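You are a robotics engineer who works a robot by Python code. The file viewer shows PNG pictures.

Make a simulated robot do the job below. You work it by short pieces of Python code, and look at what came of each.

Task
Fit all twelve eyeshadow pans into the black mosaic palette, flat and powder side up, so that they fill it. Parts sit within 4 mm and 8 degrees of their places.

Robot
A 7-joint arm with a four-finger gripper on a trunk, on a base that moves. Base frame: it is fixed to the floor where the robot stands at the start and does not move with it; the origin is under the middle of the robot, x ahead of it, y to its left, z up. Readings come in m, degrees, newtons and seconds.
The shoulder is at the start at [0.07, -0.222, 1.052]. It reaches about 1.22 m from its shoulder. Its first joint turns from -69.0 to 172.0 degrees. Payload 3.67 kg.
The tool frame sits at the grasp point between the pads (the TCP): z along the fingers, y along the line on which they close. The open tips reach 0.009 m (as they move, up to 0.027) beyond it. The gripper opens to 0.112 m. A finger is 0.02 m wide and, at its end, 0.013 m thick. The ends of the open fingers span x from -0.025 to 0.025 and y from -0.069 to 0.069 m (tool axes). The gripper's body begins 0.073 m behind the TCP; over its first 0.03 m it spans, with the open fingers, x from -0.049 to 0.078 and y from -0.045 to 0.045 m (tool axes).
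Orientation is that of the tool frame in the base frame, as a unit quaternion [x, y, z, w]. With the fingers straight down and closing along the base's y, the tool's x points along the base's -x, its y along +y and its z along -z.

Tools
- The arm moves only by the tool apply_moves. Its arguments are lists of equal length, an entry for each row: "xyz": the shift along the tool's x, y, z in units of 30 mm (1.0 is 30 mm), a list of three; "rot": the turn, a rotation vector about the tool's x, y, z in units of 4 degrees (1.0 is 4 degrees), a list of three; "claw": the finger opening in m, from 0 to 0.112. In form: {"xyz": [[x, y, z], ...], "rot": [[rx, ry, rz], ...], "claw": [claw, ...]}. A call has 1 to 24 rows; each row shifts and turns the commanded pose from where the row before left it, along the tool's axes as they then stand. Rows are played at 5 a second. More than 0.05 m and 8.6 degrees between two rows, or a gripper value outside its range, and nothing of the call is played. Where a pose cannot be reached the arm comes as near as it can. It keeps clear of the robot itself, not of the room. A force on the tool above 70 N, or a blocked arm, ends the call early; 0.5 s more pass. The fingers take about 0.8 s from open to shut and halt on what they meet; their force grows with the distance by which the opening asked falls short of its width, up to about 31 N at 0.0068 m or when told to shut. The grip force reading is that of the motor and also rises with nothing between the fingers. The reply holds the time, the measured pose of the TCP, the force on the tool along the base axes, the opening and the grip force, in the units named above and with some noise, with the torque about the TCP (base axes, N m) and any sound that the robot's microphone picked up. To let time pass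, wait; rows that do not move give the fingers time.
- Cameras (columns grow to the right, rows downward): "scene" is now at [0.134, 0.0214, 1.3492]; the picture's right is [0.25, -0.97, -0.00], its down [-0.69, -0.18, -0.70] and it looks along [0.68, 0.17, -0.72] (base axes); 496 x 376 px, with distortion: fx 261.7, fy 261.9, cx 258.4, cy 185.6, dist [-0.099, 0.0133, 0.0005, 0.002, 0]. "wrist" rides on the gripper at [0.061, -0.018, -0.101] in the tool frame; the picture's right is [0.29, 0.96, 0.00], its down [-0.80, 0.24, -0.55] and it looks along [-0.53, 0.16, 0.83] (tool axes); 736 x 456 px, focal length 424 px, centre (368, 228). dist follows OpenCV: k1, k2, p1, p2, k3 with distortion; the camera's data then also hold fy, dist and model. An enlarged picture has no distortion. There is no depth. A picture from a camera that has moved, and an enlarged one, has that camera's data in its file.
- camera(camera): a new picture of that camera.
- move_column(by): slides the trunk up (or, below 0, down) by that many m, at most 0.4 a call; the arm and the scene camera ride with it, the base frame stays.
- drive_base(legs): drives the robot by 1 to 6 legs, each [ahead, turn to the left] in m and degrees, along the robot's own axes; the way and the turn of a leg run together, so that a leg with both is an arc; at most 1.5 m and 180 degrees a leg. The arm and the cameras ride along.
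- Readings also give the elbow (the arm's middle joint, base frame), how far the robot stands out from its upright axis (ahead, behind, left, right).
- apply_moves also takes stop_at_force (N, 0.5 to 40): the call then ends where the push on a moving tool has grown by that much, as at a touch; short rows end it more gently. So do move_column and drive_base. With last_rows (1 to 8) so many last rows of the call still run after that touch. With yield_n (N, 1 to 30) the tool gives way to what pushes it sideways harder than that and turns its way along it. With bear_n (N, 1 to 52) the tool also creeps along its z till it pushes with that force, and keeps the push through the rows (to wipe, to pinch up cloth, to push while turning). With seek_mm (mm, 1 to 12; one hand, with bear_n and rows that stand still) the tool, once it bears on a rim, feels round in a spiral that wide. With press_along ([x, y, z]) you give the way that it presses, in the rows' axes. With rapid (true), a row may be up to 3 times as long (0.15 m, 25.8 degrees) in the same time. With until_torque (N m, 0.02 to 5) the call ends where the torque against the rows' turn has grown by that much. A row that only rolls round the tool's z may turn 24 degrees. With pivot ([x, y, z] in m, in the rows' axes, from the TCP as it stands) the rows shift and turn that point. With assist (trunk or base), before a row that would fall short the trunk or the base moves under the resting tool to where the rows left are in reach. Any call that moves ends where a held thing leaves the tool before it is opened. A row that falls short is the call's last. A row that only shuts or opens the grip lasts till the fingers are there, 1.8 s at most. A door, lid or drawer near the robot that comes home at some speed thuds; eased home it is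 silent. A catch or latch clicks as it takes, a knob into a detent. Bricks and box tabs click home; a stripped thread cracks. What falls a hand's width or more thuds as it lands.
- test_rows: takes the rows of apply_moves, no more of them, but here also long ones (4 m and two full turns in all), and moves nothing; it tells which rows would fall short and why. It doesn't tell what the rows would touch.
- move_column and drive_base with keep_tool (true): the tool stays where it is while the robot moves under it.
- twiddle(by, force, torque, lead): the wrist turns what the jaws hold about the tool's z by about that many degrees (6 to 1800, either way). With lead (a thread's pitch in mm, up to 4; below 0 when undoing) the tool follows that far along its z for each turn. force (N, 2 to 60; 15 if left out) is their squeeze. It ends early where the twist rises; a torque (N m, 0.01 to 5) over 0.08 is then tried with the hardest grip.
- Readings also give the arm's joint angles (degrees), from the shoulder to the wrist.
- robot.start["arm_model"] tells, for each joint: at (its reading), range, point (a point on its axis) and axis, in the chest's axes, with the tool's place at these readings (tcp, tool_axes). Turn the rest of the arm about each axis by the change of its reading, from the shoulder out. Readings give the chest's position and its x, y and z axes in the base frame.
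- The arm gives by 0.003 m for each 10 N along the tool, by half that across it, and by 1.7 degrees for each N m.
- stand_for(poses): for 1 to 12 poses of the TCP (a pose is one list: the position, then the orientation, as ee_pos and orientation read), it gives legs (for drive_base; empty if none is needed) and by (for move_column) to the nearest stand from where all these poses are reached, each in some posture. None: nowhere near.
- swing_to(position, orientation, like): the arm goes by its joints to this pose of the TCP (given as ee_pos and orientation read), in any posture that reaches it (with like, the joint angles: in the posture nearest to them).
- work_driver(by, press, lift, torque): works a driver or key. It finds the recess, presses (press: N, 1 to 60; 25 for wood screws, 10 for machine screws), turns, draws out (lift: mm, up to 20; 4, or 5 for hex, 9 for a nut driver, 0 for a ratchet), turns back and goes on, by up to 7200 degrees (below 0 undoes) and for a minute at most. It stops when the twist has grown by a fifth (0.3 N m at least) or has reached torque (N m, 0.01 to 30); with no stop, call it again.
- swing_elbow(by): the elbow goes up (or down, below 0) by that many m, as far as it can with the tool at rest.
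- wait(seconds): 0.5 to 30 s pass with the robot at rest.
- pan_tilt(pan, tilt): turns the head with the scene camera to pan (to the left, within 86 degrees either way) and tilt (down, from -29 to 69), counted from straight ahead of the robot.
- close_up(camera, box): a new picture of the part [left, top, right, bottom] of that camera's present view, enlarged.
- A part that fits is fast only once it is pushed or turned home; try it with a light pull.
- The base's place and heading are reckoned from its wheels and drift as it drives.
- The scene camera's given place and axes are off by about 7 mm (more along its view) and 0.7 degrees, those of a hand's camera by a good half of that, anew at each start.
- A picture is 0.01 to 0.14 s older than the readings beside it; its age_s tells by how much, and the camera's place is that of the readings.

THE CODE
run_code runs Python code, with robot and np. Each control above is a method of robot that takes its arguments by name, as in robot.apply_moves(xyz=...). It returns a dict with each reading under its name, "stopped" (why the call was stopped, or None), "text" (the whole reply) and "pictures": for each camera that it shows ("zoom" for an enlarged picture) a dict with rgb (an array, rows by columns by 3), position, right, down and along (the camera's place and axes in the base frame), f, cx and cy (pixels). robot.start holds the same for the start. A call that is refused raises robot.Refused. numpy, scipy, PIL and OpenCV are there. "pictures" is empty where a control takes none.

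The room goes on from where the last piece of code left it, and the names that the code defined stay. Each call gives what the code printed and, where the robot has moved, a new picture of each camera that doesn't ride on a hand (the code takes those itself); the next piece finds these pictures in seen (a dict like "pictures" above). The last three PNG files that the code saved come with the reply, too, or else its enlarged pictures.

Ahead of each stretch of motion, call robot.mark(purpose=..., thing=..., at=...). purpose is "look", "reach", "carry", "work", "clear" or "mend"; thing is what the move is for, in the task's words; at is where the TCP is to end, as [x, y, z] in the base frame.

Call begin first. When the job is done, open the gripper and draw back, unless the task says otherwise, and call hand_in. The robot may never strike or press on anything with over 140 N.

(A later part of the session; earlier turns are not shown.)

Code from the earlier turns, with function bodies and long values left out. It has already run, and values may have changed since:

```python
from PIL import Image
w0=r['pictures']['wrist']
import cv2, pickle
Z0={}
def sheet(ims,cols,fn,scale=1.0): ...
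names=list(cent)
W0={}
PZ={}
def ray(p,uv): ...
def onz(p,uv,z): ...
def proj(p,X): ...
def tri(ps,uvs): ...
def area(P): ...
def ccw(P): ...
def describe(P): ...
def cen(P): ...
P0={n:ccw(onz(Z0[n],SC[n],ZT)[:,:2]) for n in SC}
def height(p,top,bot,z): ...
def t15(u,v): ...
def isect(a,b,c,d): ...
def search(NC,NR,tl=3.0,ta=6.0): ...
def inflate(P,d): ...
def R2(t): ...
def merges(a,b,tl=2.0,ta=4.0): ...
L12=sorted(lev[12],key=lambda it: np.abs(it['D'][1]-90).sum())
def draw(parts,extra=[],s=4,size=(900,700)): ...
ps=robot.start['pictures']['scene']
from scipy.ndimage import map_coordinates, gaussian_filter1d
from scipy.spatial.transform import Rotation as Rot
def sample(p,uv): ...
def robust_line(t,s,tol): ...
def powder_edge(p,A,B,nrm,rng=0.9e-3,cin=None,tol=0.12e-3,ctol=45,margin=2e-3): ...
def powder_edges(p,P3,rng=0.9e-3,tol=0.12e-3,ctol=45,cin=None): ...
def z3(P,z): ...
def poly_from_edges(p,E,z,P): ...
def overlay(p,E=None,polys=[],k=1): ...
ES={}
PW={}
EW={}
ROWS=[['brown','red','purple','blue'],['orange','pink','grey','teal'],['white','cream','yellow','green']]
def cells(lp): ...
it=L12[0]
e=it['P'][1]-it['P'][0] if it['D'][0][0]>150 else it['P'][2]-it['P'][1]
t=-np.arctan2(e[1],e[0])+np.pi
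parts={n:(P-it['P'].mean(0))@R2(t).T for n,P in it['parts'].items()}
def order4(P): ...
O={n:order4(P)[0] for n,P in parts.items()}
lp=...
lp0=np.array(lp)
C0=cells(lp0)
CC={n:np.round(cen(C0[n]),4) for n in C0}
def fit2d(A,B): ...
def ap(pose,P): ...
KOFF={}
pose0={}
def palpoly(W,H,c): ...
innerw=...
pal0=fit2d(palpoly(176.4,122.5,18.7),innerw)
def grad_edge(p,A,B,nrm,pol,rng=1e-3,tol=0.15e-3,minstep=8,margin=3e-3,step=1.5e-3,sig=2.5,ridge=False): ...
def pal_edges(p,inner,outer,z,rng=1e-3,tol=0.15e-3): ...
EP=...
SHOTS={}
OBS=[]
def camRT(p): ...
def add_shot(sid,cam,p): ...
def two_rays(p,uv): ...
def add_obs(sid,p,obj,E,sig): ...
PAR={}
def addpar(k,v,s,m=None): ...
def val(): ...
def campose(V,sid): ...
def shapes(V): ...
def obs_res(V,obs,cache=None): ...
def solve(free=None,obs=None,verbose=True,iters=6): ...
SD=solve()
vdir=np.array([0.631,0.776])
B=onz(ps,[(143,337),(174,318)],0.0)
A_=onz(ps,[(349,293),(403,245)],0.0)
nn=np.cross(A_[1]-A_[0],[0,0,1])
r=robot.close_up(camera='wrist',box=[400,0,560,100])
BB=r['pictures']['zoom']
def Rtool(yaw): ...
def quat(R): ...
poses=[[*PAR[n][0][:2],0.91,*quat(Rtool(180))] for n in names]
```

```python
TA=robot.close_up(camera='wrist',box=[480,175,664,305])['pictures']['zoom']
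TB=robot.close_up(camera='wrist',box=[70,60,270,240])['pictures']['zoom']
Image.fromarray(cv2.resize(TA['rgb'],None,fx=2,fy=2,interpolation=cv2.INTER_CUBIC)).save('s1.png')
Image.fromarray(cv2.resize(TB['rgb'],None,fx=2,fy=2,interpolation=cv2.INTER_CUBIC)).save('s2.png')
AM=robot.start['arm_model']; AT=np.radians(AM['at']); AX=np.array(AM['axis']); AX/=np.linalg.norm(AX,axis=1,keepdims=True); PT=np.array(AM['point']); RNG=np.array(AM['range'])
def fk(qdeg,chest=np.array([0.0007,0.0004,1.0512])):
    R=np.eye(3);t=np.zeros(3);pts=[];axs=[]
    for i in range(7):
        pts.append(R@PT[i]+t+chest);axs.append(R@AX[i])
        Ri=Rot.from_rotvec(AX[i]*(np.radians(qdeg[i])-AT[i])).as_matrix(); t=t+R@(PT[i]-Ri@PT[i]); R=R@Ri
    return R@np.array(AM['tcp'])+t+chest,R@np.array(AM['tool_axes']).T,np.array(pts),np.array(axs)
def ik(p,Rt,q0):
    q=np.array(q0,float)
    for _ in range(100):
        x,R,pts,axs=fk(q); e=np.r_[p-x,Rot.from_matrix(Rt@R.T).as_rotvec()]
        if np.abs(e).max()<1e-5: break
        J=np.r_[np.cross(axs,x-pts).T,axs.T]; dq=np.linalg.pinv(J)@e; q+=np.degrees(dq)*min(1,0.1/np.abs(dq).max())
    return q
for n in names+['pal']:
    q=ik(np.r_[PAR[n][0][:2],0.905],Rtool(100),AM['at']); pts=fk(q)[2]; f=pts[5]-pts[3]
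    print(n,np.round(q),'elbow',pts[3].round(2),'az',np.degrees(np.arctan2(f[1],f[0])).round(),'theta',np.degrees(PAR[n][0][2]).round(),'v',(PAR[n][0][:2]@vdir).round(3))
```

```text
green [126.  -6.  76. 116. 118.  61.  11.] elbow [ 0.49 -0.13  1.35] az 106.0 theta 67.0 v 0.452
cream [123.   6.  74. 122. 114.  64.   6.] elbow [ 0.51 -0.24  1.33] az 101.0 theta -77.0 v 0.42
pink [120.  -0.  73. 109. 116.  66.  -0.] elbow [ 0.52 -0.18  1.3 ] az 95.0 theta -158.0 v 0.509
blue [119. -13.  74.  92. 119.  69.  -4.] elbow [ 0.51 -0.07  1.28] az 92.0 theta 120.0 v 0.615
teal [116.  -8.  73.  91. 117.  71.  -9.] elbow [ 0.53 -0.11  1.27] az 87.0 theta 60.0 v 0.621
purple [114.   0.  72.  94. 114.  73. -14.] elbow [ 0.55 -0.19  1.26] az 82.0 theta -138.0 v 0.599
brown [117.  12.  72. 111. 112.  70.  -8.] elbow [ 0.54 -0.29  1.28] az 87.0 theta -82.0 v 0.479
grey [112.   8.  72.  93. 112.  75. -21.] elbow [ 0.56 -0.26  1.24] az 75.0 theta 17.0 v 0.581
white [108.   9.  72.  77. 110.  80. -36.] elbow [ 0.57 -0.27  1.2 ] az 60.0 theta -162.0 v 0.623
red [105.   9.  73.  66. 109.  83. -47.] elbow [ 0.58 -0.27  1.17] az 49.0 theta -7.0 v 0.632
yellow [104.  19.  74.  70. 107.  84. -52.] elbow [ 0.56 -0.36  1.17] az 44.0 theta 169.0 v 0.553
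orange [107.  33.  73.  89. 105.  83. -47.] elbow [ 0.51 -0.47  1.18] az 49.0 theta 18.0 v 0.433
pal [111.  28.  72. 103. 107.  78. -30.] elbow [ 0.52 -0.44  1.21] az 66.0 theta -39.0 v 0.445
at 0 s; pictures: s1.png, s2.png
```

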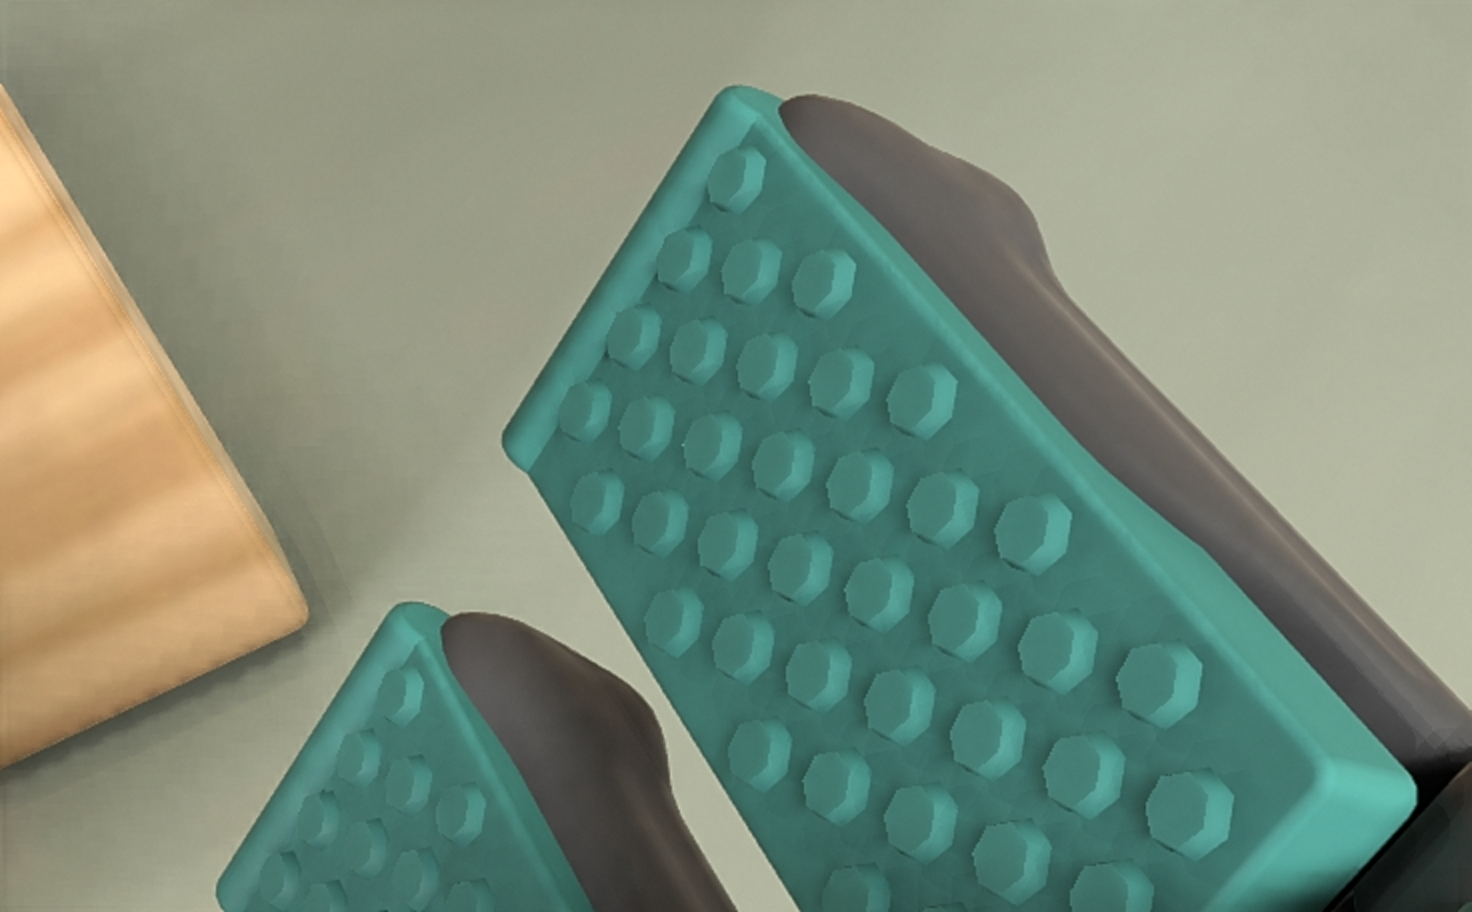

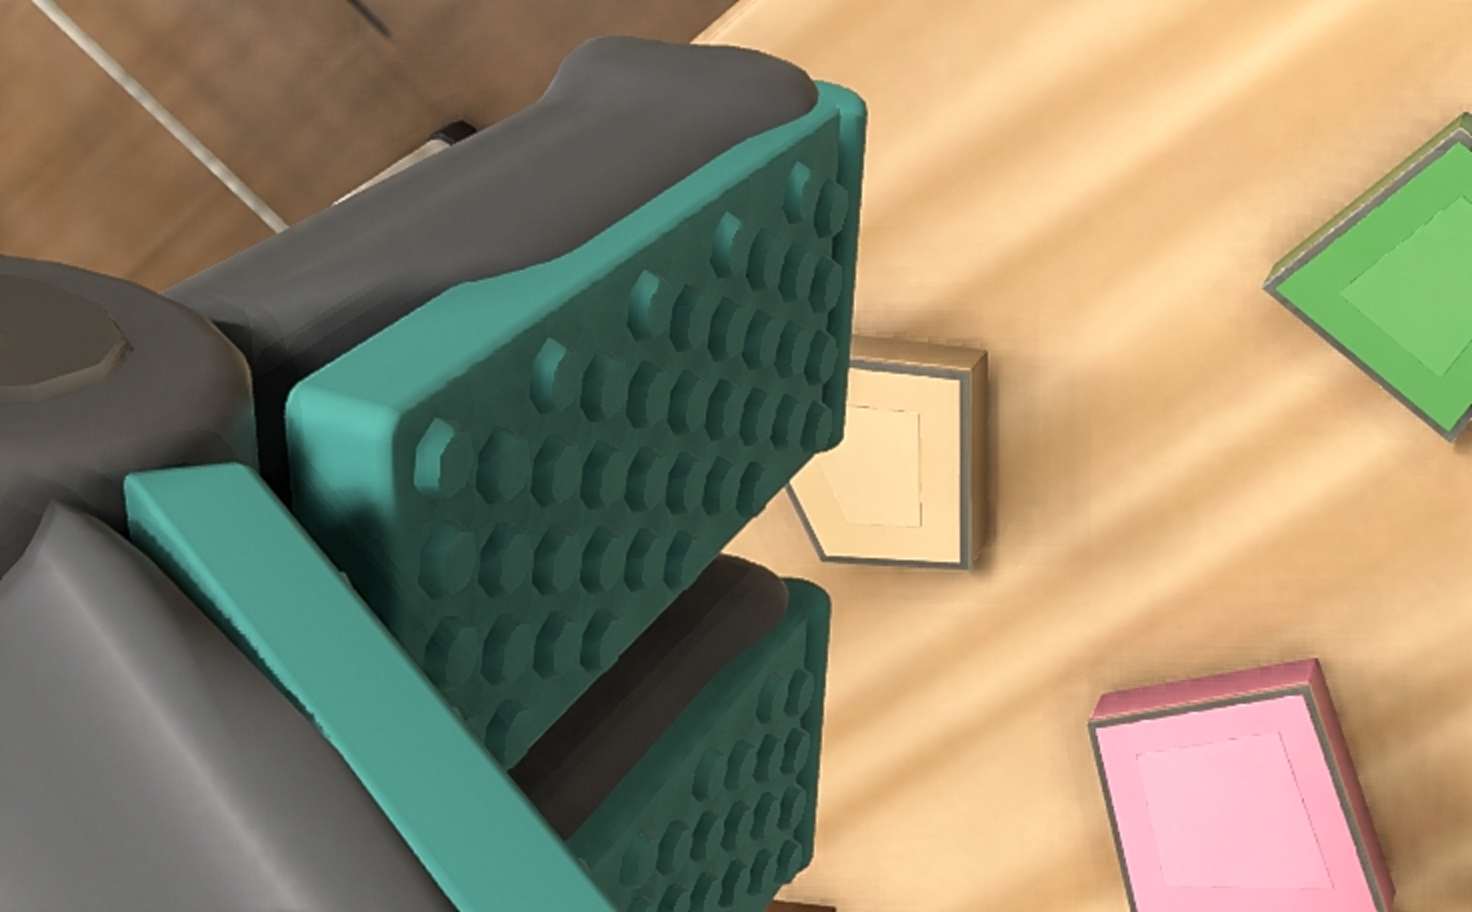

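```python
a_=np.array([-0.532,0.1587,0.8318]);a_/=np.linalg.norm(a_); r_=np.array([0.1587,0.532,0]);r_/=np.linalg.norm(r_)
RTC=np.stack([r_,np.cross(a_,r_),a_],1); TTC=np.array([0.061,-0.0182,-0.1012])
def toolcam(p,V=None):
    """copy of the picture with its camera given in the tool frame (with the mount error applied)"""
    m=(V or val())['wrist']; R=RTC@Rot.from_rotvec(m[:3]).as_matrix(); q=dict(p); q.update(position=TTC+RTC@m[3:],right=R[:,0],down=R[:,1],along=R[:,2]); return q
def on_axis(p,uv,ax,v):
    d=ray(p,uv); return p['position']+d*((v-p['position'][ax])/d[:,ax])[:,None]
Vz=dict(val()); Vz['wrist']=np.zeros(6)
for V in (Vz,val()):
    print(on_axis(toolcam(TA,V),np.array([(722,90),(500,440),(394,604),(215,890)])/2,1,0.056))
    print(on_axis(toolcam(TB,V),np.array([(867,100),(843,447),(831,596),(812,867)])/2,1,-0.056))
GAP=0.65e-3
def outline(n,V=None): V=V or val(); return inflate(cells(V['lay'])[n],-GAP)
for n in sum(ROWS,[]): print(n,np.round(outline(n)*1000,1).tolist())
```

```text
[[ 0.0209  0.056   0.0095]
 [ 0.0022  0.056   0.0094]
 [-0.0077  0.056   0.0095]
 [-0.0267  0.056   0.0093]]
[[ 0.0165 -0.056   0.0224]
 [-0.0052 -0.056   0.0225]
 [-0.0157 -0.056   0.0222]
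 [-0.0376 -0.056   0.0222]]
[[ 0.0231  0.056   0.0084]
 [ 0.0042  0.056   0.0085]
 [-0.0058  0.056   0.0087]
 [-0.0249  0.056   0.0086]]
[[ 0.0195 -0.056   0.0194]
 [-0.002  -0.056   0.0195]
 [-0.0123 -0.056   0.0192]
 [-0.0339 -0.056   0.0192]]
brown [[-87.2, -60.9], [-29.2, -60.9], [-36.1, -24.6], [-87.2, -29.4]]
red [[-27.9, -60.9], [-4.7, -60.9], [0.2, -21.2], [-34.8, -24.5]]
purple [[-3.4, -60.9], [51.1, -60.9], [46.2, -17.0], [1.6, -21.1]]
blue [[52.4, -60.9], [87.2, -60.9], [87.2, -13.1], [47.5, -16.8]]
orange [[-87.2, -28.1], [-64.2, -25.9], [-58.3, 24.1], [-87.2, 25.8]]
pink [[-62.9, -25.8], [-9.1, -20.8], [-13.1, 21.5], [-57.0, 24.0]]
grey [[-7.8, -20.7], [28.2, -17.3], [38.2, 18.6], [-11.8, 21.5]]
teal [[29.5, -17.2], [87.2, -11.8], [87.2, 15.8], [39.5, 18.5]]
white [[-87.2, 27.1], [-34.6, 24.1], [-29.7, 60.9], [-69.3, 60.9], [-87.2, 43.0]]
cream [[-33.3, 24.0], [8.5, 21.6], [-2.5, 60.9], [-28.4, 60.9]]
yellow [[9.9, 21.5], [46.3, 19.5], [56.1, 60.9], [-1.1, 60.9]]
green [[47.6, 19.4], [87.2, 17.1], [87.2, 60.9], [57.4, 60.9]]
at 0 s; pictures: none, as the robot has not moved
```

```python
LOG=[]
def tool_from_cam(p):
    R,t=camRT(p); Rt=R@RTC.T; return t-Rt@TTC,Rt
def yaw_of(R): return np.degrees(np.arctan2(R[1,0],R[0,0]))
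p_,R_=tool_from_cam(w0); print(p_,Rot.from_matrix(R_@Rtool(180).T).as_rotvec(degrees=True))
CMD=dict(p=p_.copy(),R=R_.copy(),claw=0.112)
def bez(C,s):
    from math import comb
    n=len(C)-1; return sum(comb(n,i)*((1-s)**(n-i)*s**i)[:,None]*C[i] for i in range(n+1))
def ease(N,ramp=2.5):
    k=np.arange(N)+0.5; v=np.minimum(1,np.minimum(k,N-k)/ramp); v=np.sin(v*np.pi/2); return np.cumsum(v)/v.sum()
def plan(p1,R1,claw,via=(),dyaw=None,rot_win=(0,1),claw_win=(0,0.7),vmax=0.045,wmax=8.3,nmin=1,ramp=2.5,p0=None,R0=None):
    p0=CMD['p'] if p0 is None else p0; R0=CMD['R'] if R0 is None else R0
    C=[p0]+[np.array(v,float) for v in via]+[np.array(p1,float)]
    if dyaw is None: dyaw=(yaw_of(R1)-yaw_of(R0)+180)%360-180
    Rz=lambda a:Rot.from_euler('z',a,degrees=True).as_matrix()
    rest=Rot.from_matrix(R1@(Rz(dyaw)@R0).T).as_rotvec()
    s=np.linspace(0,1,600); X=bez(C,s); f=np.clip((s-rot_win[0])/(rot_win[1]-rot_win[0]),0,1); f=gaussian_filter1d(f,20,mode='nearest'); f=(f-f[0])/(f[-1]-f[0])
    cost=np.maximum(np.linalg.norm(np.diff(X,axis=0),axis=1)/vmax,np.abs(np.diff(f)*dyaw)/wmax)+1e-9; cum=np.r_[0,np.cumsum(cost)]
    N=max(nmin,int(np.ceil(cum[-1])))
    while np.diff(np.r_[0,ease(N,ramp)]).max()*cum[-1]>1.0: N+=1
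    sk=np.interp(ease(N,ramp)*cum[-1],cum,s); fk_=np.interp(sk,s,f)
    Ps=bez(C,sk); Rs=[Rot.from_rotvec(rest*a).as_matrix()@Rz(dyaw*a)@R0 for a in fk_]
    g=np.clip(((np.arange(N)+1)/N-claw_win[0])/(claw_win[1]-claw_win[0]),0,1); c0=CMD['claw']
    cl=[]; last=c0
    for a in g:
        c=c0+(claw-c0)*a
        if a>=1 or (abs(c-last)>=0.0035 and abs(claw-c)>=0.0035): last=c
        cl.append(float(last))
    return list(Ps),Rs,cl
def to_rows(Ps,Rs,cl):
    p,R=CMD['p'],CMD['R']; xyz=[];rot=[]
    for P,Rk in zip(Ps,Rs):
        xyz.append((R.T@(P-p)/0.03).tolist()); rot.append((Rot.from_matrix(R.T@Rk).as_rotvec(degrees=True)/4).tolist()); p,R=P,Rk
    return dict(xyz=xyz,rot=rot,claw=list(cl))
def run(pl,**kw):
    r=robot.apply_moves(**to_rows(*pl),**kw); CMD.update(p=pl[0][-1].copy(),R=pl[1][-1].copy(),claw=pl[2][-1])
    w=robot.camera(camera='wrist')['pictures']['wrist']; p,R=tool_from_cam(w)
    LOG.append(dict(r={k:v for k,v in r.items() if k!='pictures'},w=w,cmd=dict(CMD),p=p,R=R))
    print('rows',len(pl[0]),'stopped',r['stopped'],'t',r['time'],'F',r['contact_force'],'w',r['gripper_width'],'ff',r['finger_force'],'q',r['joint angles'],'elbow',r['elbow'])
    print('  cam-cmd mm',np.round((p-CMD['p'])*1000,2),np.round(Rot.from_matrix(R@CMD['R'].T).as_rotvec(degrees=True),2),' ee-cmd',np.round((np.array(r['ee_pos'])-CMD['p'])*1000,2),'chest',r['chest position'])
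    return r,w
def grip_frame(n,flat,uc,V=None):
    """TCP (layout frame), direction of the flat edge (rad, about +u), width"""
    P=outline(n,V); A,B=P[flat],P[(flat+1)%len(P)]; e=(B-A)/np.linalg.norm(B-A); nin=np.array([-e[1],e[0]])
    if e[0]<0: e=-e
    c=A+e*(uc-A[0])/e[0]; S=np.vstack([P[i]+np.linspace(0,1,200)[:,None]*(P[(i+1)%len(P)]-P[i]) for i in range(len(P))])
    x=np.abs((S-c)@e); ok=(x<0.025)&(x>0.005); w=((S[ok]-c)@nin).max()
    return c+nin*w/2,np.arctan2(e[1],e[0]),w
def pick_pose(n,G,sign):
    c,a,w=G; po=PAR[n][0]; return ap(po,(c-CC[n])[None])[0],np.degrees(po[2]+a)+(180 if sign<0 else 0)
G=grip_frame('brown',0,-0.056); xy,yw=pick_pose('brown',G,-1); print(G,xy,yw)
tgt=np.r_[xy,0.905]
robot.mark(purpose='reach',thing='brown eyeshadow pan',at=tgt.tolist())
pl=plan(np.r_[xy+[-0.012,0.008],0.985],Rtool(yw+4),0.072,via=[np.r_[xy+[-0.06,0.04],1.08]])
print(robot.test_rows(**to_rows(*pl))['text'])
r,w1=run(pl)
Image.fromarray(w1['rgb']).save('s1.png')
```

```text
[0.3093 0.3121 1.1214] [-0.0282 -0.0095  0.0455]
(array([-0.056 , -0.0427]), np.float64(0.0), np.float64(0.036249877277095256)) [0.5569 0.1619] 98.20644296668806
every row is in reach
rows 12 stopped None t 2.9 F [0.2, 0.0, -0.9] w 0.0716 ff 0.0 q [120.4, 12.5, 77.6, 109.7, 117.0, 76.0, -11.7] elbow [0.5181, -0.3004, 1.3063]
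  cam-cmd mm [-0.12  1.37  0.91] [0.19 0.2  0.15]  ee-cmd [0.9  0.62 1.1 ] chest [0.0005, 0.0002, 1.0512]
at 3 s; pictures: scene, s1.png
```

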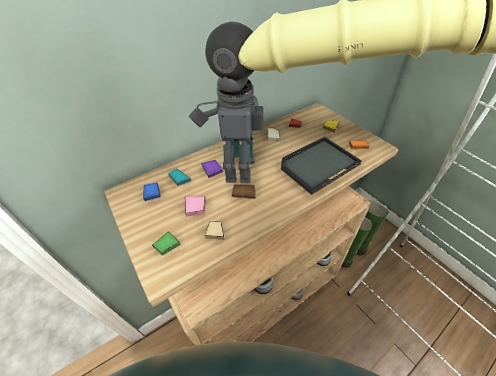

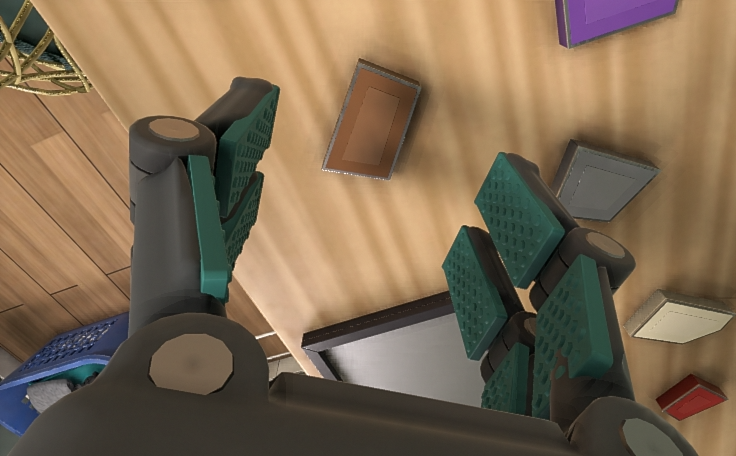

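```python
def corrected(p,sid,V=None):
    R,t=campose(V or val(),sid); q=dict(p); q.update(position=t,right=R[:,0],down=R[:,1],along=R[:,2]); return q
def zoom_on(cam,full,X,pad=8,minw=0):
    uv=proj(full,X); H,W=full['rgb'].shape[:2]
    l,t=np.maximum(uv.min(0)-pad,0); r,b=np.minimum(uv.max(0)+pad,[W,H])
    if r-l<12 or b-t<12: return None
    return robot.close_up(camera=cam,box=[int(l),int(t),int(np.ceil(r)),int(np.ceil(b))])['pictures']['zoom']
def new_shot(sid,w,cam='wrist'):
    add_shot(sid,cam,w)
    if cam=='wrist': SHOTS[sid]['tcp']=tool_from_cam(w)[0]; addpar('shot_'+sid,np.zeros(6),[0.002]*3+[0.0006]*3)
    else: addpar('shot_'+sid,np.zeros(6),[0.002]*3+[0.0006]*3)
def pan3(obj,V=None):
    V=V or val(); return z3(ap(V[obj],shapes(V)[obj.split('@')[0]]),V['ZT'][0]+(V['floordz'][0] if '@' in obj else 0))
def shift_search(p,P3,rng=4e-3,step=0.4e-3):
    """coarse xy search: colour inside the powder border uniform and unlike just outside"""
    n=len(P3); I=[];O=[]
    for i in range(n):
        A,B=P3[i],P3[(i+1)%n]; nr=np.cross(B-A,[0,0,1.]); nr/=np.linalg.norm(nr)
        for a in np.linspace(.12,.88,9): I.append(A+a*(B-A)-0.5e-3*nr); O.append(A+a*(B-A)+0.6e-3*nr)
    I=np.array(I);O=np.array(O); c=P3.mean(0)
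    cin=np.nanmedian(sample(p,proj(p,c+0.72*(I-c))),0)
    g=np.arange(-rng,rng+1e-9,step); Dd=np.array([(x,y,0) for x in g for y in g])
    ci=sample(p,proj(p,(I[None]+Dd[:,None]).reshape(-1,3))).reshape(len(Dd),-1,3); co=sample(p,proj(p,(O[None]+Dd[:,None]).reshape(-1,3))).reshape(len(Dd),-1,3)
    sc=np.nansum(np.minimum(np.linalg.norm(co-cin,axis=2),40)-np.minimum(np.linalg.norm(ci-cin,axis=2),40),1)
    return Dd[sc.argmax()]
def meas_pan(sid,w,obj,cam='wrist',rng=3e-3,sig=None,drop=()):
    P3=pan3(obj); z=zoom_on(cam,corrected(w,sid),P3,pad=14 if cam=='wrist' else 8)
    if z is None: return None
    zc=corrected(z,sid); P3=P3+shift_search(zc,P3,rng); E=powder_edges(zc,P3,rng=0.7e-3)
    E={k:v for k,v in E.items() if k not in drop}
    dist=np.linalg.norm(P3.mean(0)-zc['position'])
    add_obs(sid,z,obj,E,sig or (0.04e-3+dist*0.1e-3 if cam=='wrist' else 0.12e-3)); return overlay(z,E)
def pal3(key='pal',V=None):
    V=V or val(); pin=palpoly(*V['palgeo'][:3]); return ap(V[key],pin),ap(V[key],inflate(pin,V['palgeo'][3]/1000)),V['ZT'][0]+V['rimdz'][0]
new_shot('w1',w1)
ims=[meas_pan('w1',w1,n) for n in ('brown','grey','white','red','purple')]
SD=solve()
for k in ('dp','ZT','wrist','scene','shot_w1'): print(k,PAR[k][0],'+-',SD[k])
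zp=robot.close_up(camera='wrist',box=[295,280,470,400])['pictures']['zoom']
i_,o_,z_=pal3(); ims.append(overlay(corrected(zp,'w1'),None,[z3(i_,z_),z3(o_,z_)]))
sheet(ims,2,'s1.png')
TA1=robot.close_up(camera='wrist',box=[420,145,604,275])['pictures']['zoom']
TB1=robot.close_up(camera='wrist',box=[170,70,340,240])['pictures']['zoom']
sheet([TA1['rgb'],TB1['rgb']],2,'s2.png')
r=robot.close_up(camera='scene',box=[170,20,300,200]); HS=r['pictures']['zoom']; Image.fromarray(cv2.resize(HS['rgb'],None,fx=2,fy=2)).save('s3.png')
```

```text
rms mm 0.07652523346019582
dp [2.3264] +- [0.1903]
ZT [0.8884] +- [0.003]
wrist [ 0.0031 -0.0011  0.0018  0.     -0.0017 -0.0051] +- [0.001  0.0023 0.0033 0.001  0.0016 0.0024]
scene [ 0.0016 -0.0011  0.0002 -0.0012 -0.      0.0086] +- [0.0006 0.0028 0.0029 0.001  0.002  0.0023]
shot_w1 [-0.0008 -0.0019 -0.0014  0.0001  0.0001 -0.0004] +- [0.0014 0.0012 0.0005 0.0006 0.0006 0.0005]
at 3 s; pictures: s1.png, s2.png, s3.png
```

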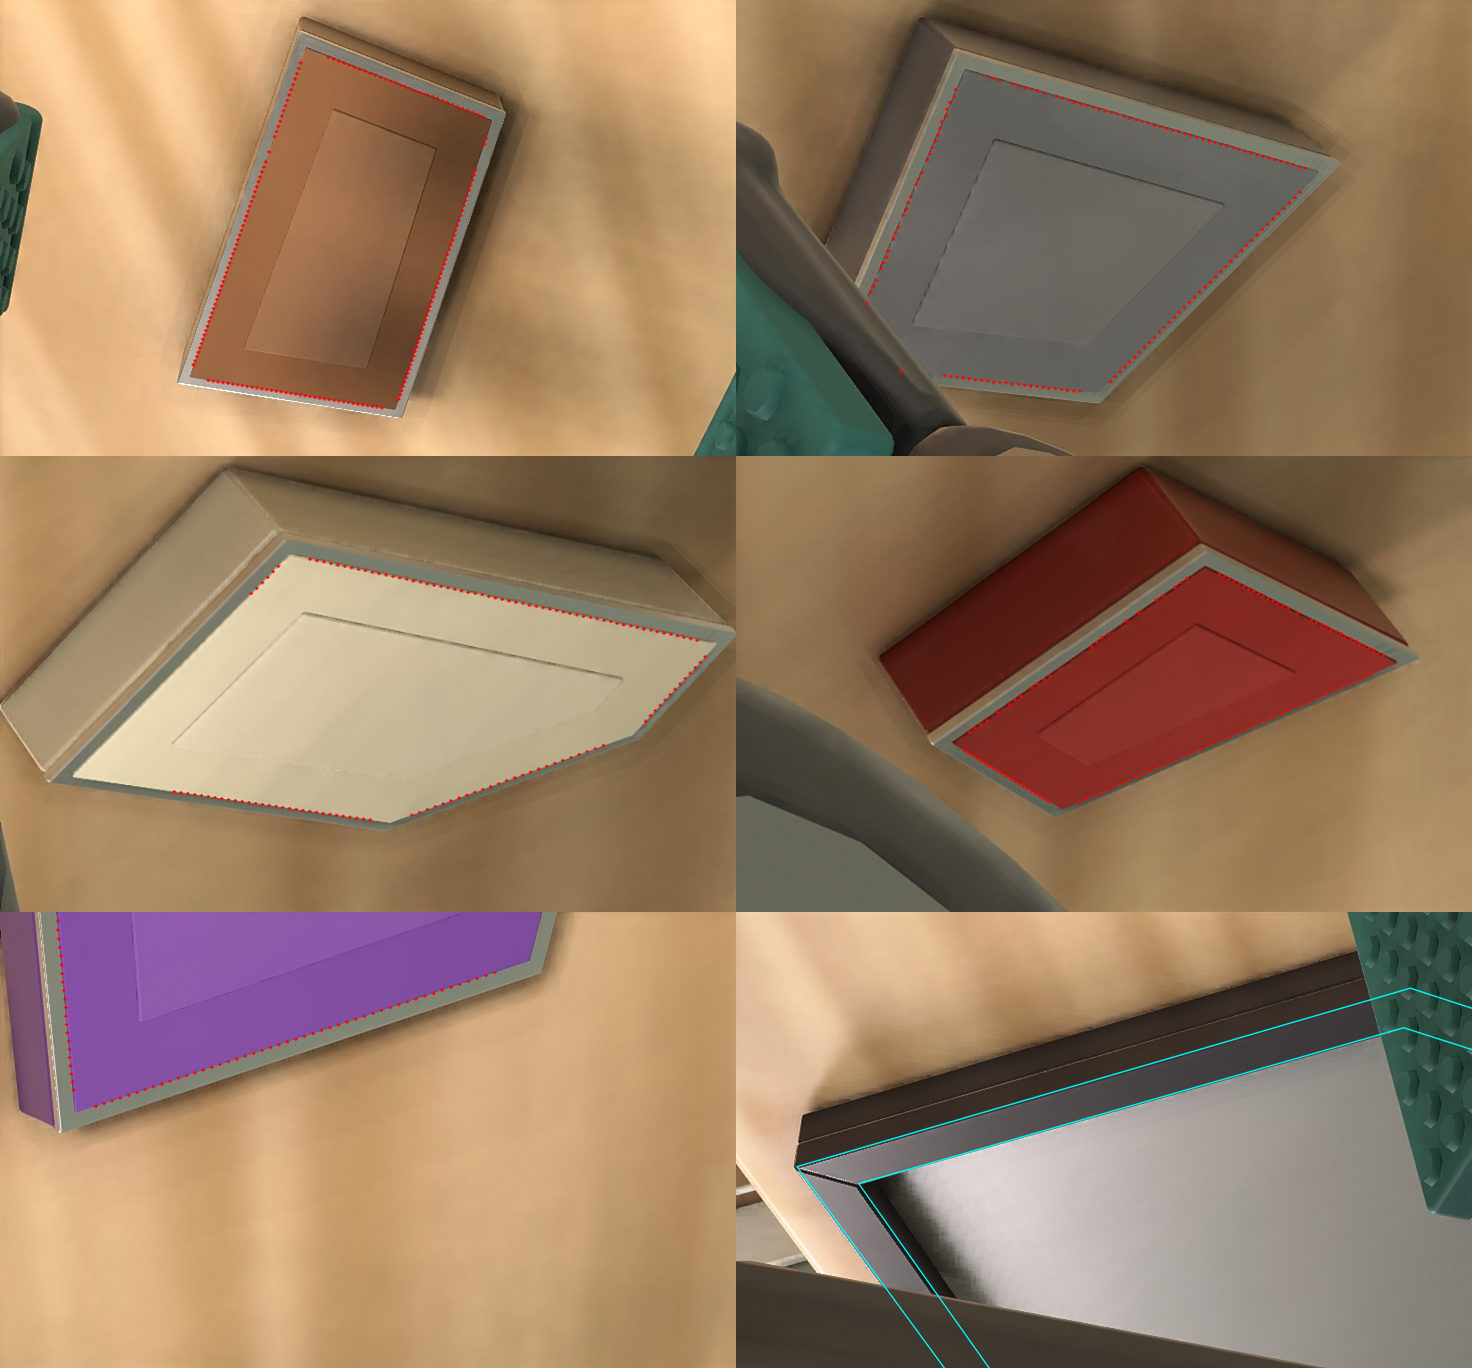

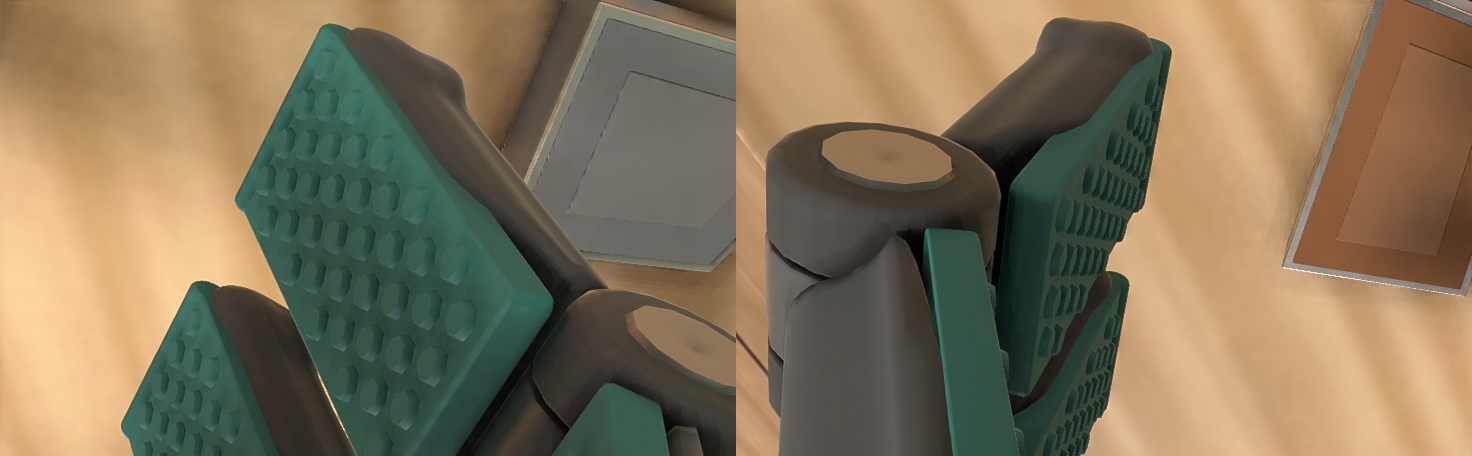

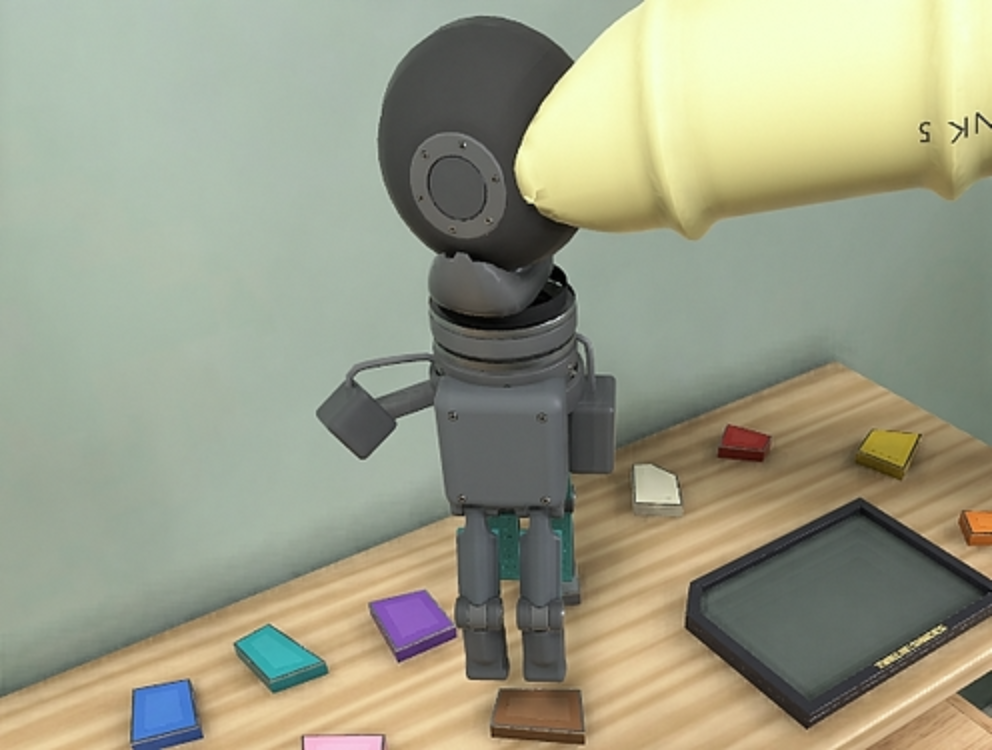

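```python
def rect_pad(z,y,V=None,xr=(-0.045,0.035),zr=(0.0,0.04),res=0.05e-3):
    q=toolcam(z,V); xs=np.arange(*xr,res); zs=np.arange(*zr,res); XX,ZZ=np.meshgrid(xs,zs)
    uv=proj(q,np.c_[XX.ravel(),np.full(XX.size,y),ZZ.ravel()]).reshape(*XX.shape,2).astype(np.float32)
    return cv2.remap(z['rgb'],uv[...,0],uv[...,1],cv2.INTER_LINEAR),xs,zs
def tealmask(im):
    f=im.astype(float)+1; return ((f[...,1]-f[...,0])/(f[...,1]+f[...,0])>0.11)&((f[...,2]-f[...,0])>0)
def tip_corners(z,y,V=None):
    im,xs,zs=rect_pad(z,y,V); M=cv2.morphologyEx(tealmask(im).astype(np.uint8),cv2.MORPH_OPEN,np.ones((5,5),np.uint8))>0
    top=np.array([zs[np.nonzero(c)[0].max()] if c.any() else 0 for c in M.T]); zt=np.median(top[top>top.max()-0.002])
    row=M[np.argmin(np.abs(zs-(zt-0.0012)))]; st=np.nonzero(row[1:]&~row[:-1])[0]; out=[]
    for s in st:
        if row[s+1:s+200].all():
            zz=np.median(top[s+60:s+300]); out.append(np.array([xs[s]+0.025e-3,y,zz]))
    q=toolcam(z,V); rays=[np.r_[(proj(q,X)[0]-[z['cx'],z['cy']])/z['f'],1] for X in out]
    for X in out: cv2.circle(im,(int((X[0]-xs[0])/0.05e-3),int((X[2]-zs[0])/0.05e-3)),6,(255,0,0),-1)
    return out,rays,im
ims=[];TIPS={}
for key,w_,zs_ in (('w0',0.112,(TA,TB)),('w1',0.072,(TA1,TB1))):
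    TIPS[key]=dict(w=w_,rays=[])
    for z,s in zip(zs_,(1,-1)):
        o,rays,im=tip_corners(z,s*w_/2); print(key,s,np.round(np.array(o)*1000,2)); ims.append(im)
        if len(o)==2: TIPS[key]['rays']+= [(s,k,rays[k]) for k in range(2)]
sheet(ims,2,'s1.png',0.45)
```

```text
w0 1 [[-24.22  56.     8.7 ]
 [  5.28  56.     8.55]]
w0 -1 [[-27.87 -56.    13.75]
 [  2.83 -56.    14.2 ]]
w1 1 [[-23.52  36.    21.35]
 [  5.78  36.    21.2 ]]
w1 -1 [[  0.43 -36.    34.4 ]]
at 3 s; pictures: s1.png
```

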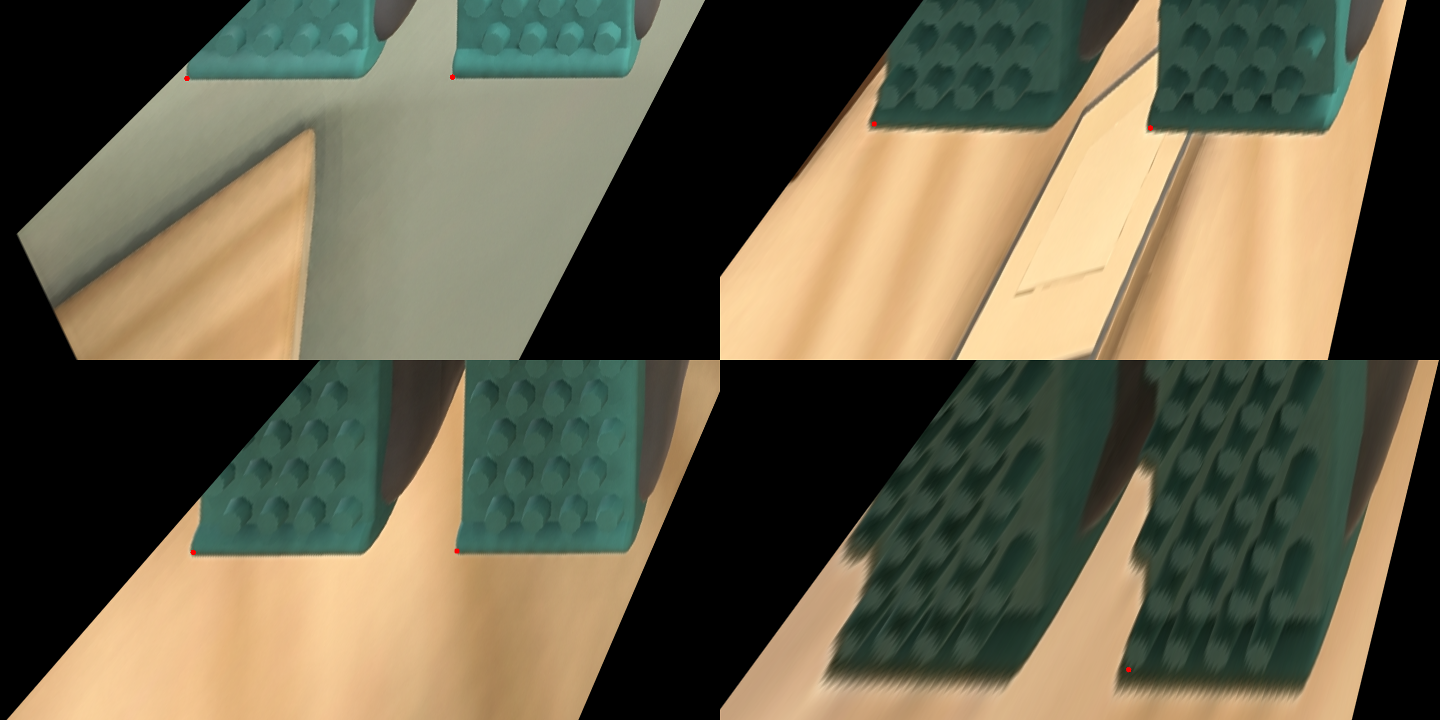

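```python
def tip_corners(z,y,V=None):
    zc=0.0+0.0; im,xs,zs=rect_pad(z,y,V,xr=(-0.05,0.035),zr=(0.0,0.05)); M=cv2.morphologyEx(tealmask(im).astype(np.uint8),cv2.MORPH_OPEN,np.ones((5,5),np.uint8))>0
    top=np.array([zs[np.nonzero(c)[0].max()] if c.any() else 0 for c in M.T]); zt=np.median(top[top>top.max()-0.003])
    row=M[np.argmin(np.abs(zs-(zt-0.0012)))]; st=np.nonzero(row[1:]&~row[:-1])[0]; out=[]; Rr=im[...,0].astype(float)
    for s in st:
        if row[s+1:s+200].all():
            k=int(np.median(top[s+60:s+300])/0.05e-3); g=gaussian_filter1d(Rr[:,s+40:s+200].mean(1),4,order=1); k=k-15+np.argmax(g[k-15:k+60])
            g=-gaussian_filter1d(Rr[k-24:k-14].mean(0),3,order=1); j=s-40+np.argmax(g[s-40:s+15])
            out.append(np.array([xs[j],y,zs[k]]))
    q=toolcam(z,V); rays=[np.r_[(proj(q,X)[0]-[z['cx'],z['cy']])/z['f'],1] for X in out]
    for X in out: cv2.circle(im,(int((X[0]-xs[0])/0.05e-3),int((X[2]-zs[0])/0.05e-3)),6,(255,0,0),-1)
    return out,rays,im
def add_tips(key,w_,zs_):
    ims=[]; addpar('tipz_'+key,[0.009 if w_>0.11 else 0.022],0.0004 if w_>0.11 else 0.01); addpar('tipy_'+key,[0,0],0.00015)
    for z,s in zip(zs_,(1,-1)):
        if z is None: continue
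        o,rays,im=tip_corners(z,s*w_/2); print(key,s,np.round(np.array(o)*1000,2).tolist()); ims.append(im)
        if len(o)==2:
            for k in range(2): OBS.append(dict(shot='tip',obj='tip',edge=(key,s,k),w=w_,rays=rays[k],sig=0.1e-3))
    return ims
addpar('tipgeo',[-0.0248,0.005,0.0],[0.0004,0.0004,0.0006])
_obs_res=obs_res
def obs_res(V,obs):
    out=np.zeros((len(obs),2)); idx=[i for i,o in enumerate(obs) if o['obj']!='tip']
    if idx: out[idx]=_obs_res(V,[obs[i] for i in idx])
    m=V['wrist']; R=RTC@Rot.from_rotvec(m[:3]).as_matrix(); t=TTC+RTC@m[3:]
    for i,o in enumerate(obs):
        if o['obj']=='tip':
            key,s,k=o['edge']; X=np.array([V['tipgeo'][k],s*(o['w']/2+V['tipgeo'][2]+V['tipy_'+key][int(s>0)]),V['tipz_'+key][0]])
            d=R@o['rays']; out[i]=(t+d*(X[2]-t[2])/d[2]-X)[:2]
    return out
ims=add_tips('w0',0.112,(TA,TB))+add_tips('w1',0.072,(TA1,TB1))
SD=solve()
for k in ('dp','ZT','wrist','scene','shot_w1','tipgeo','tipz_w0','tipz_w1','tipy_w0','tipy_w1','palgeo','brown'): print(k,PAR[k][0],'+-',SD[k])
print(PAR['lay'][0][:3])
sheet(ims,2,'s1.png',0.4)
```

```text
w0 1 [[-24.3, 56.0, 8.8], [5.25, 56.0, 8.65]]
w0 -1 [[-28.45, -56.0, 14.35], [2.4, -56.0, 14.7]]
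w1 1 [[-23.8, 36.0, 21.75], [5.65, 36.0, 21.5]]
w1 -1 [[-0.9, -36.0, 36.6]]
rms mm 0.07398789898403305
dp [2.3708] +- [0.1864]
ZT [0.8905] +- [0.001]
wrist [ 0.0034  0.0007 -0.0003 -0.0012 -0.0016 -0.0063] +- [0.0009 0.0011 0.0007 0.0002 0.0003 0.0008]
scene [ 0.0017 -0.0032 -0.0015 -0.0004 -0.0007  0.0088] +- [0.0006 0.001  0.0007 0.0006 0.0006 0.0009]
shot_w1 [-0.0009 -0.0017 -0.0014  0.0002 -0.0002 -0.0001] +- [0.0013 0.0011 0.0005 0.0005 0.0005 0.0004]
tipgeo [-0.0248  0.005  -0.0002] +- [0.0003 0.0003 0.0003]
tipz_w0 [0.009] +- [0.0004]
tipz_w1 [0.0228] +- [0.0004]
tipy_w0 [-0. -0.] +- [0.0001 0.0001]
tipy_w1 [0. 0.] +- [0.0001 0.0001]
palgeo [173.2354 121.0096  18.1782   8.3596] +- [0.4497 0.3105 0.2112 0.1559]
brown [ 0.5482  0.1663 -1.4264] +- [0.0008 0.0007 0.0022]
[174.532  122.145   18.1591]
at 3 s; pictures: s1.png
```

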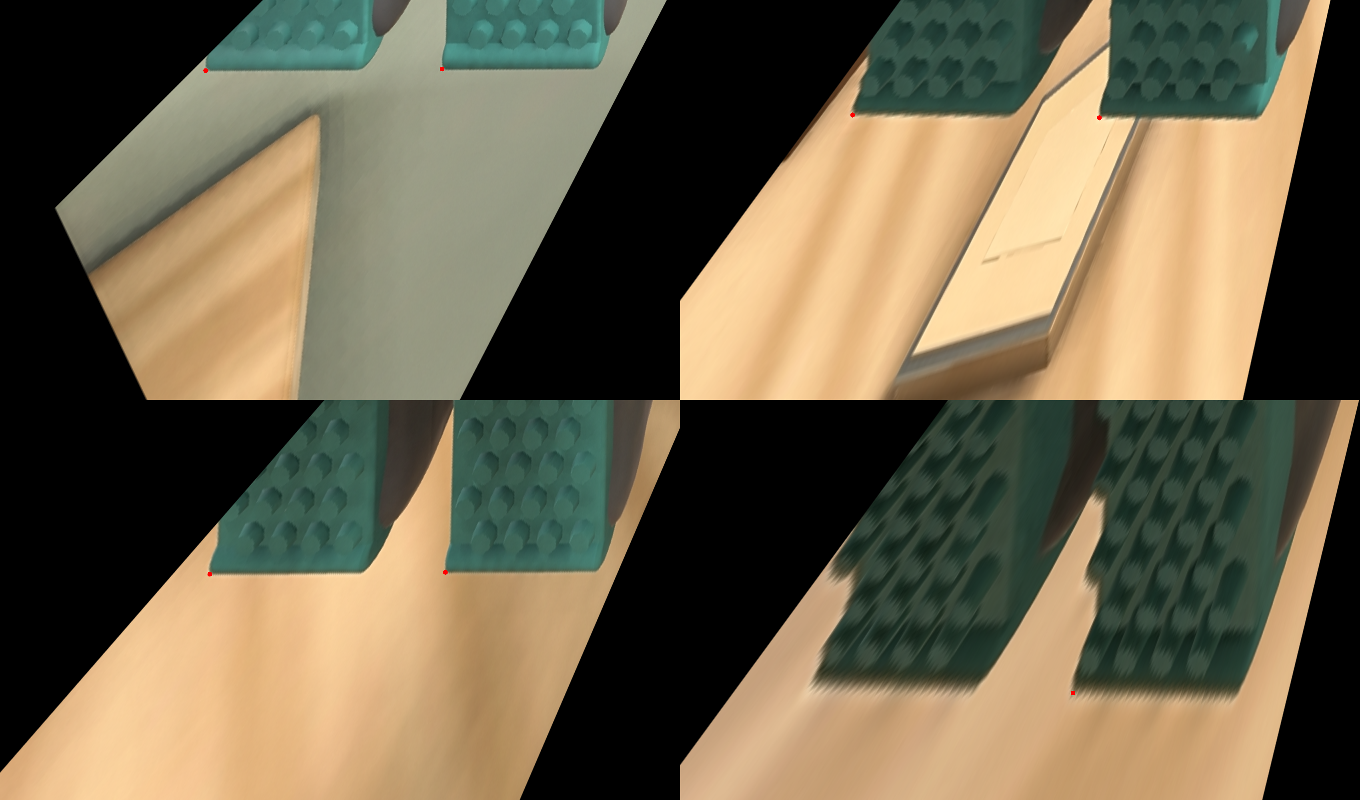

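```python
def tipz(w): return 0.027-0.055+np.sqrt(0.055**2-(w/2-0.015)**2)
G=grip_frame('brown',0,-0.056); xy,yw=pick_pose('brown',G,-1); print(G,xy,yw)
ZTv=PAR['ZT'][0][0]
pl=plan(np.r_[xy,ZTv+0.012+tipz(0.048)],Rtool(yw),0.048,via=[np.r_[xy,0.955]],vmax=0.025,ramp=2)
r,w2=run(pl)
new_shot('w2',w2)
ims=[meas_pan('w2',w2,n) for n in ('brown',)]
def tip_zooms(w,wd,sides=(1,-1)):
    q=toolcam(w); out=[]
    for s in (1,-1):
        X=np.array([[x,s*wd/2,z] for x in (-0.027,0.027) for z in (0.018,0.029)])
        out.append(zoom_on('wrist',q,X,pad=6) if s in sides else None)
    return out
TZ2=tip_zooms(w2,0.048)
ims2=add_tips('w2',0.048,TZ2)
SD=solve()
for k in ('dp','ZT','wrist','shot_w1','shot_w2','tipgeo','tipz_w0','tipz_w1','tipz_w2','tipy_w2','palgeo','brown'): print(k,PAR[k][0],'+-',SD[k])
sheet([w2['rgb']]+ims+[z['rgb'] for z in TZ2],2,'s1.png'); sheet(ims2,2,'s2.png',0.4)
```

```text
(array([-0.056 , -0.0424]), np.float64(0.0), np.float64(0.036105878388626826)) [0.5501 0.163 ] 98.27486567972522
rows 4 stopped None t 4.1 F [0.0, -0.1, -0.4] w 0.0478 ff 0.1 q [118.1, 12.2, 73.8, 111.5, 113.3, 72.0, -6.7] elbow [0.5318, -0.2945, 1.2852]
  cam-cmd mm [-0.42  2.34  2.03] [0.11 0.34 0.09]  ee-cmd [0.8  2.55 0.5 ] chest [0.0006, 0.0004, 1.0512]
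w2 1 [[-24.75, 24.0, 25.95], [5.15, 24.0, 25.9]]
w2 -1 []
rms mm 0.07268649305264496
dp [2.367] +- [0.1825]
ZT [0.8909] +- [0.0008]
wrist [ 0.0027  0.0011 -0.0005 -0.0014 -0.0016 -0.0062] +- [0.0008 0.001  0.0007 0.0002 0.0003 0.0007]
shot_w1 [-0.0003 -0.0015 -0.0014  0.0004  0.0001  0.0002] +- [0.0013 0.0011 0.0005 0.0004 0.0004 0.0003]
shot_w2 [ 0.0001  0.0003 -0.0004 -0.0005 -0.0006 -0.0006] +- [0.0019 0.002  0.0016 0.0004 0.0004 0.0004]
tipgeo [-0.025   0.0049 -0.0002] +- [0.0003 0.0002 0.0002]
tipz_w0 [0.009] +- [0.0004]
tipz_w1 [0.0228] +- [0.0004]
tipz_w2 [0.0261] +- [0.0004]
tipy_w2 [0.     0.0001] +- [0.0001 0.0001]
palgeo [173.2028 120.9628  18.1902   8.3563] +- [0.3768 0.2626 0.2096 0.1553]
brown [ 0.5483  0.1665 -1.4257] +- [0.0007 0.0006 0.0019]
at 4 s; pictures: scene, s1.png, s2.png
```

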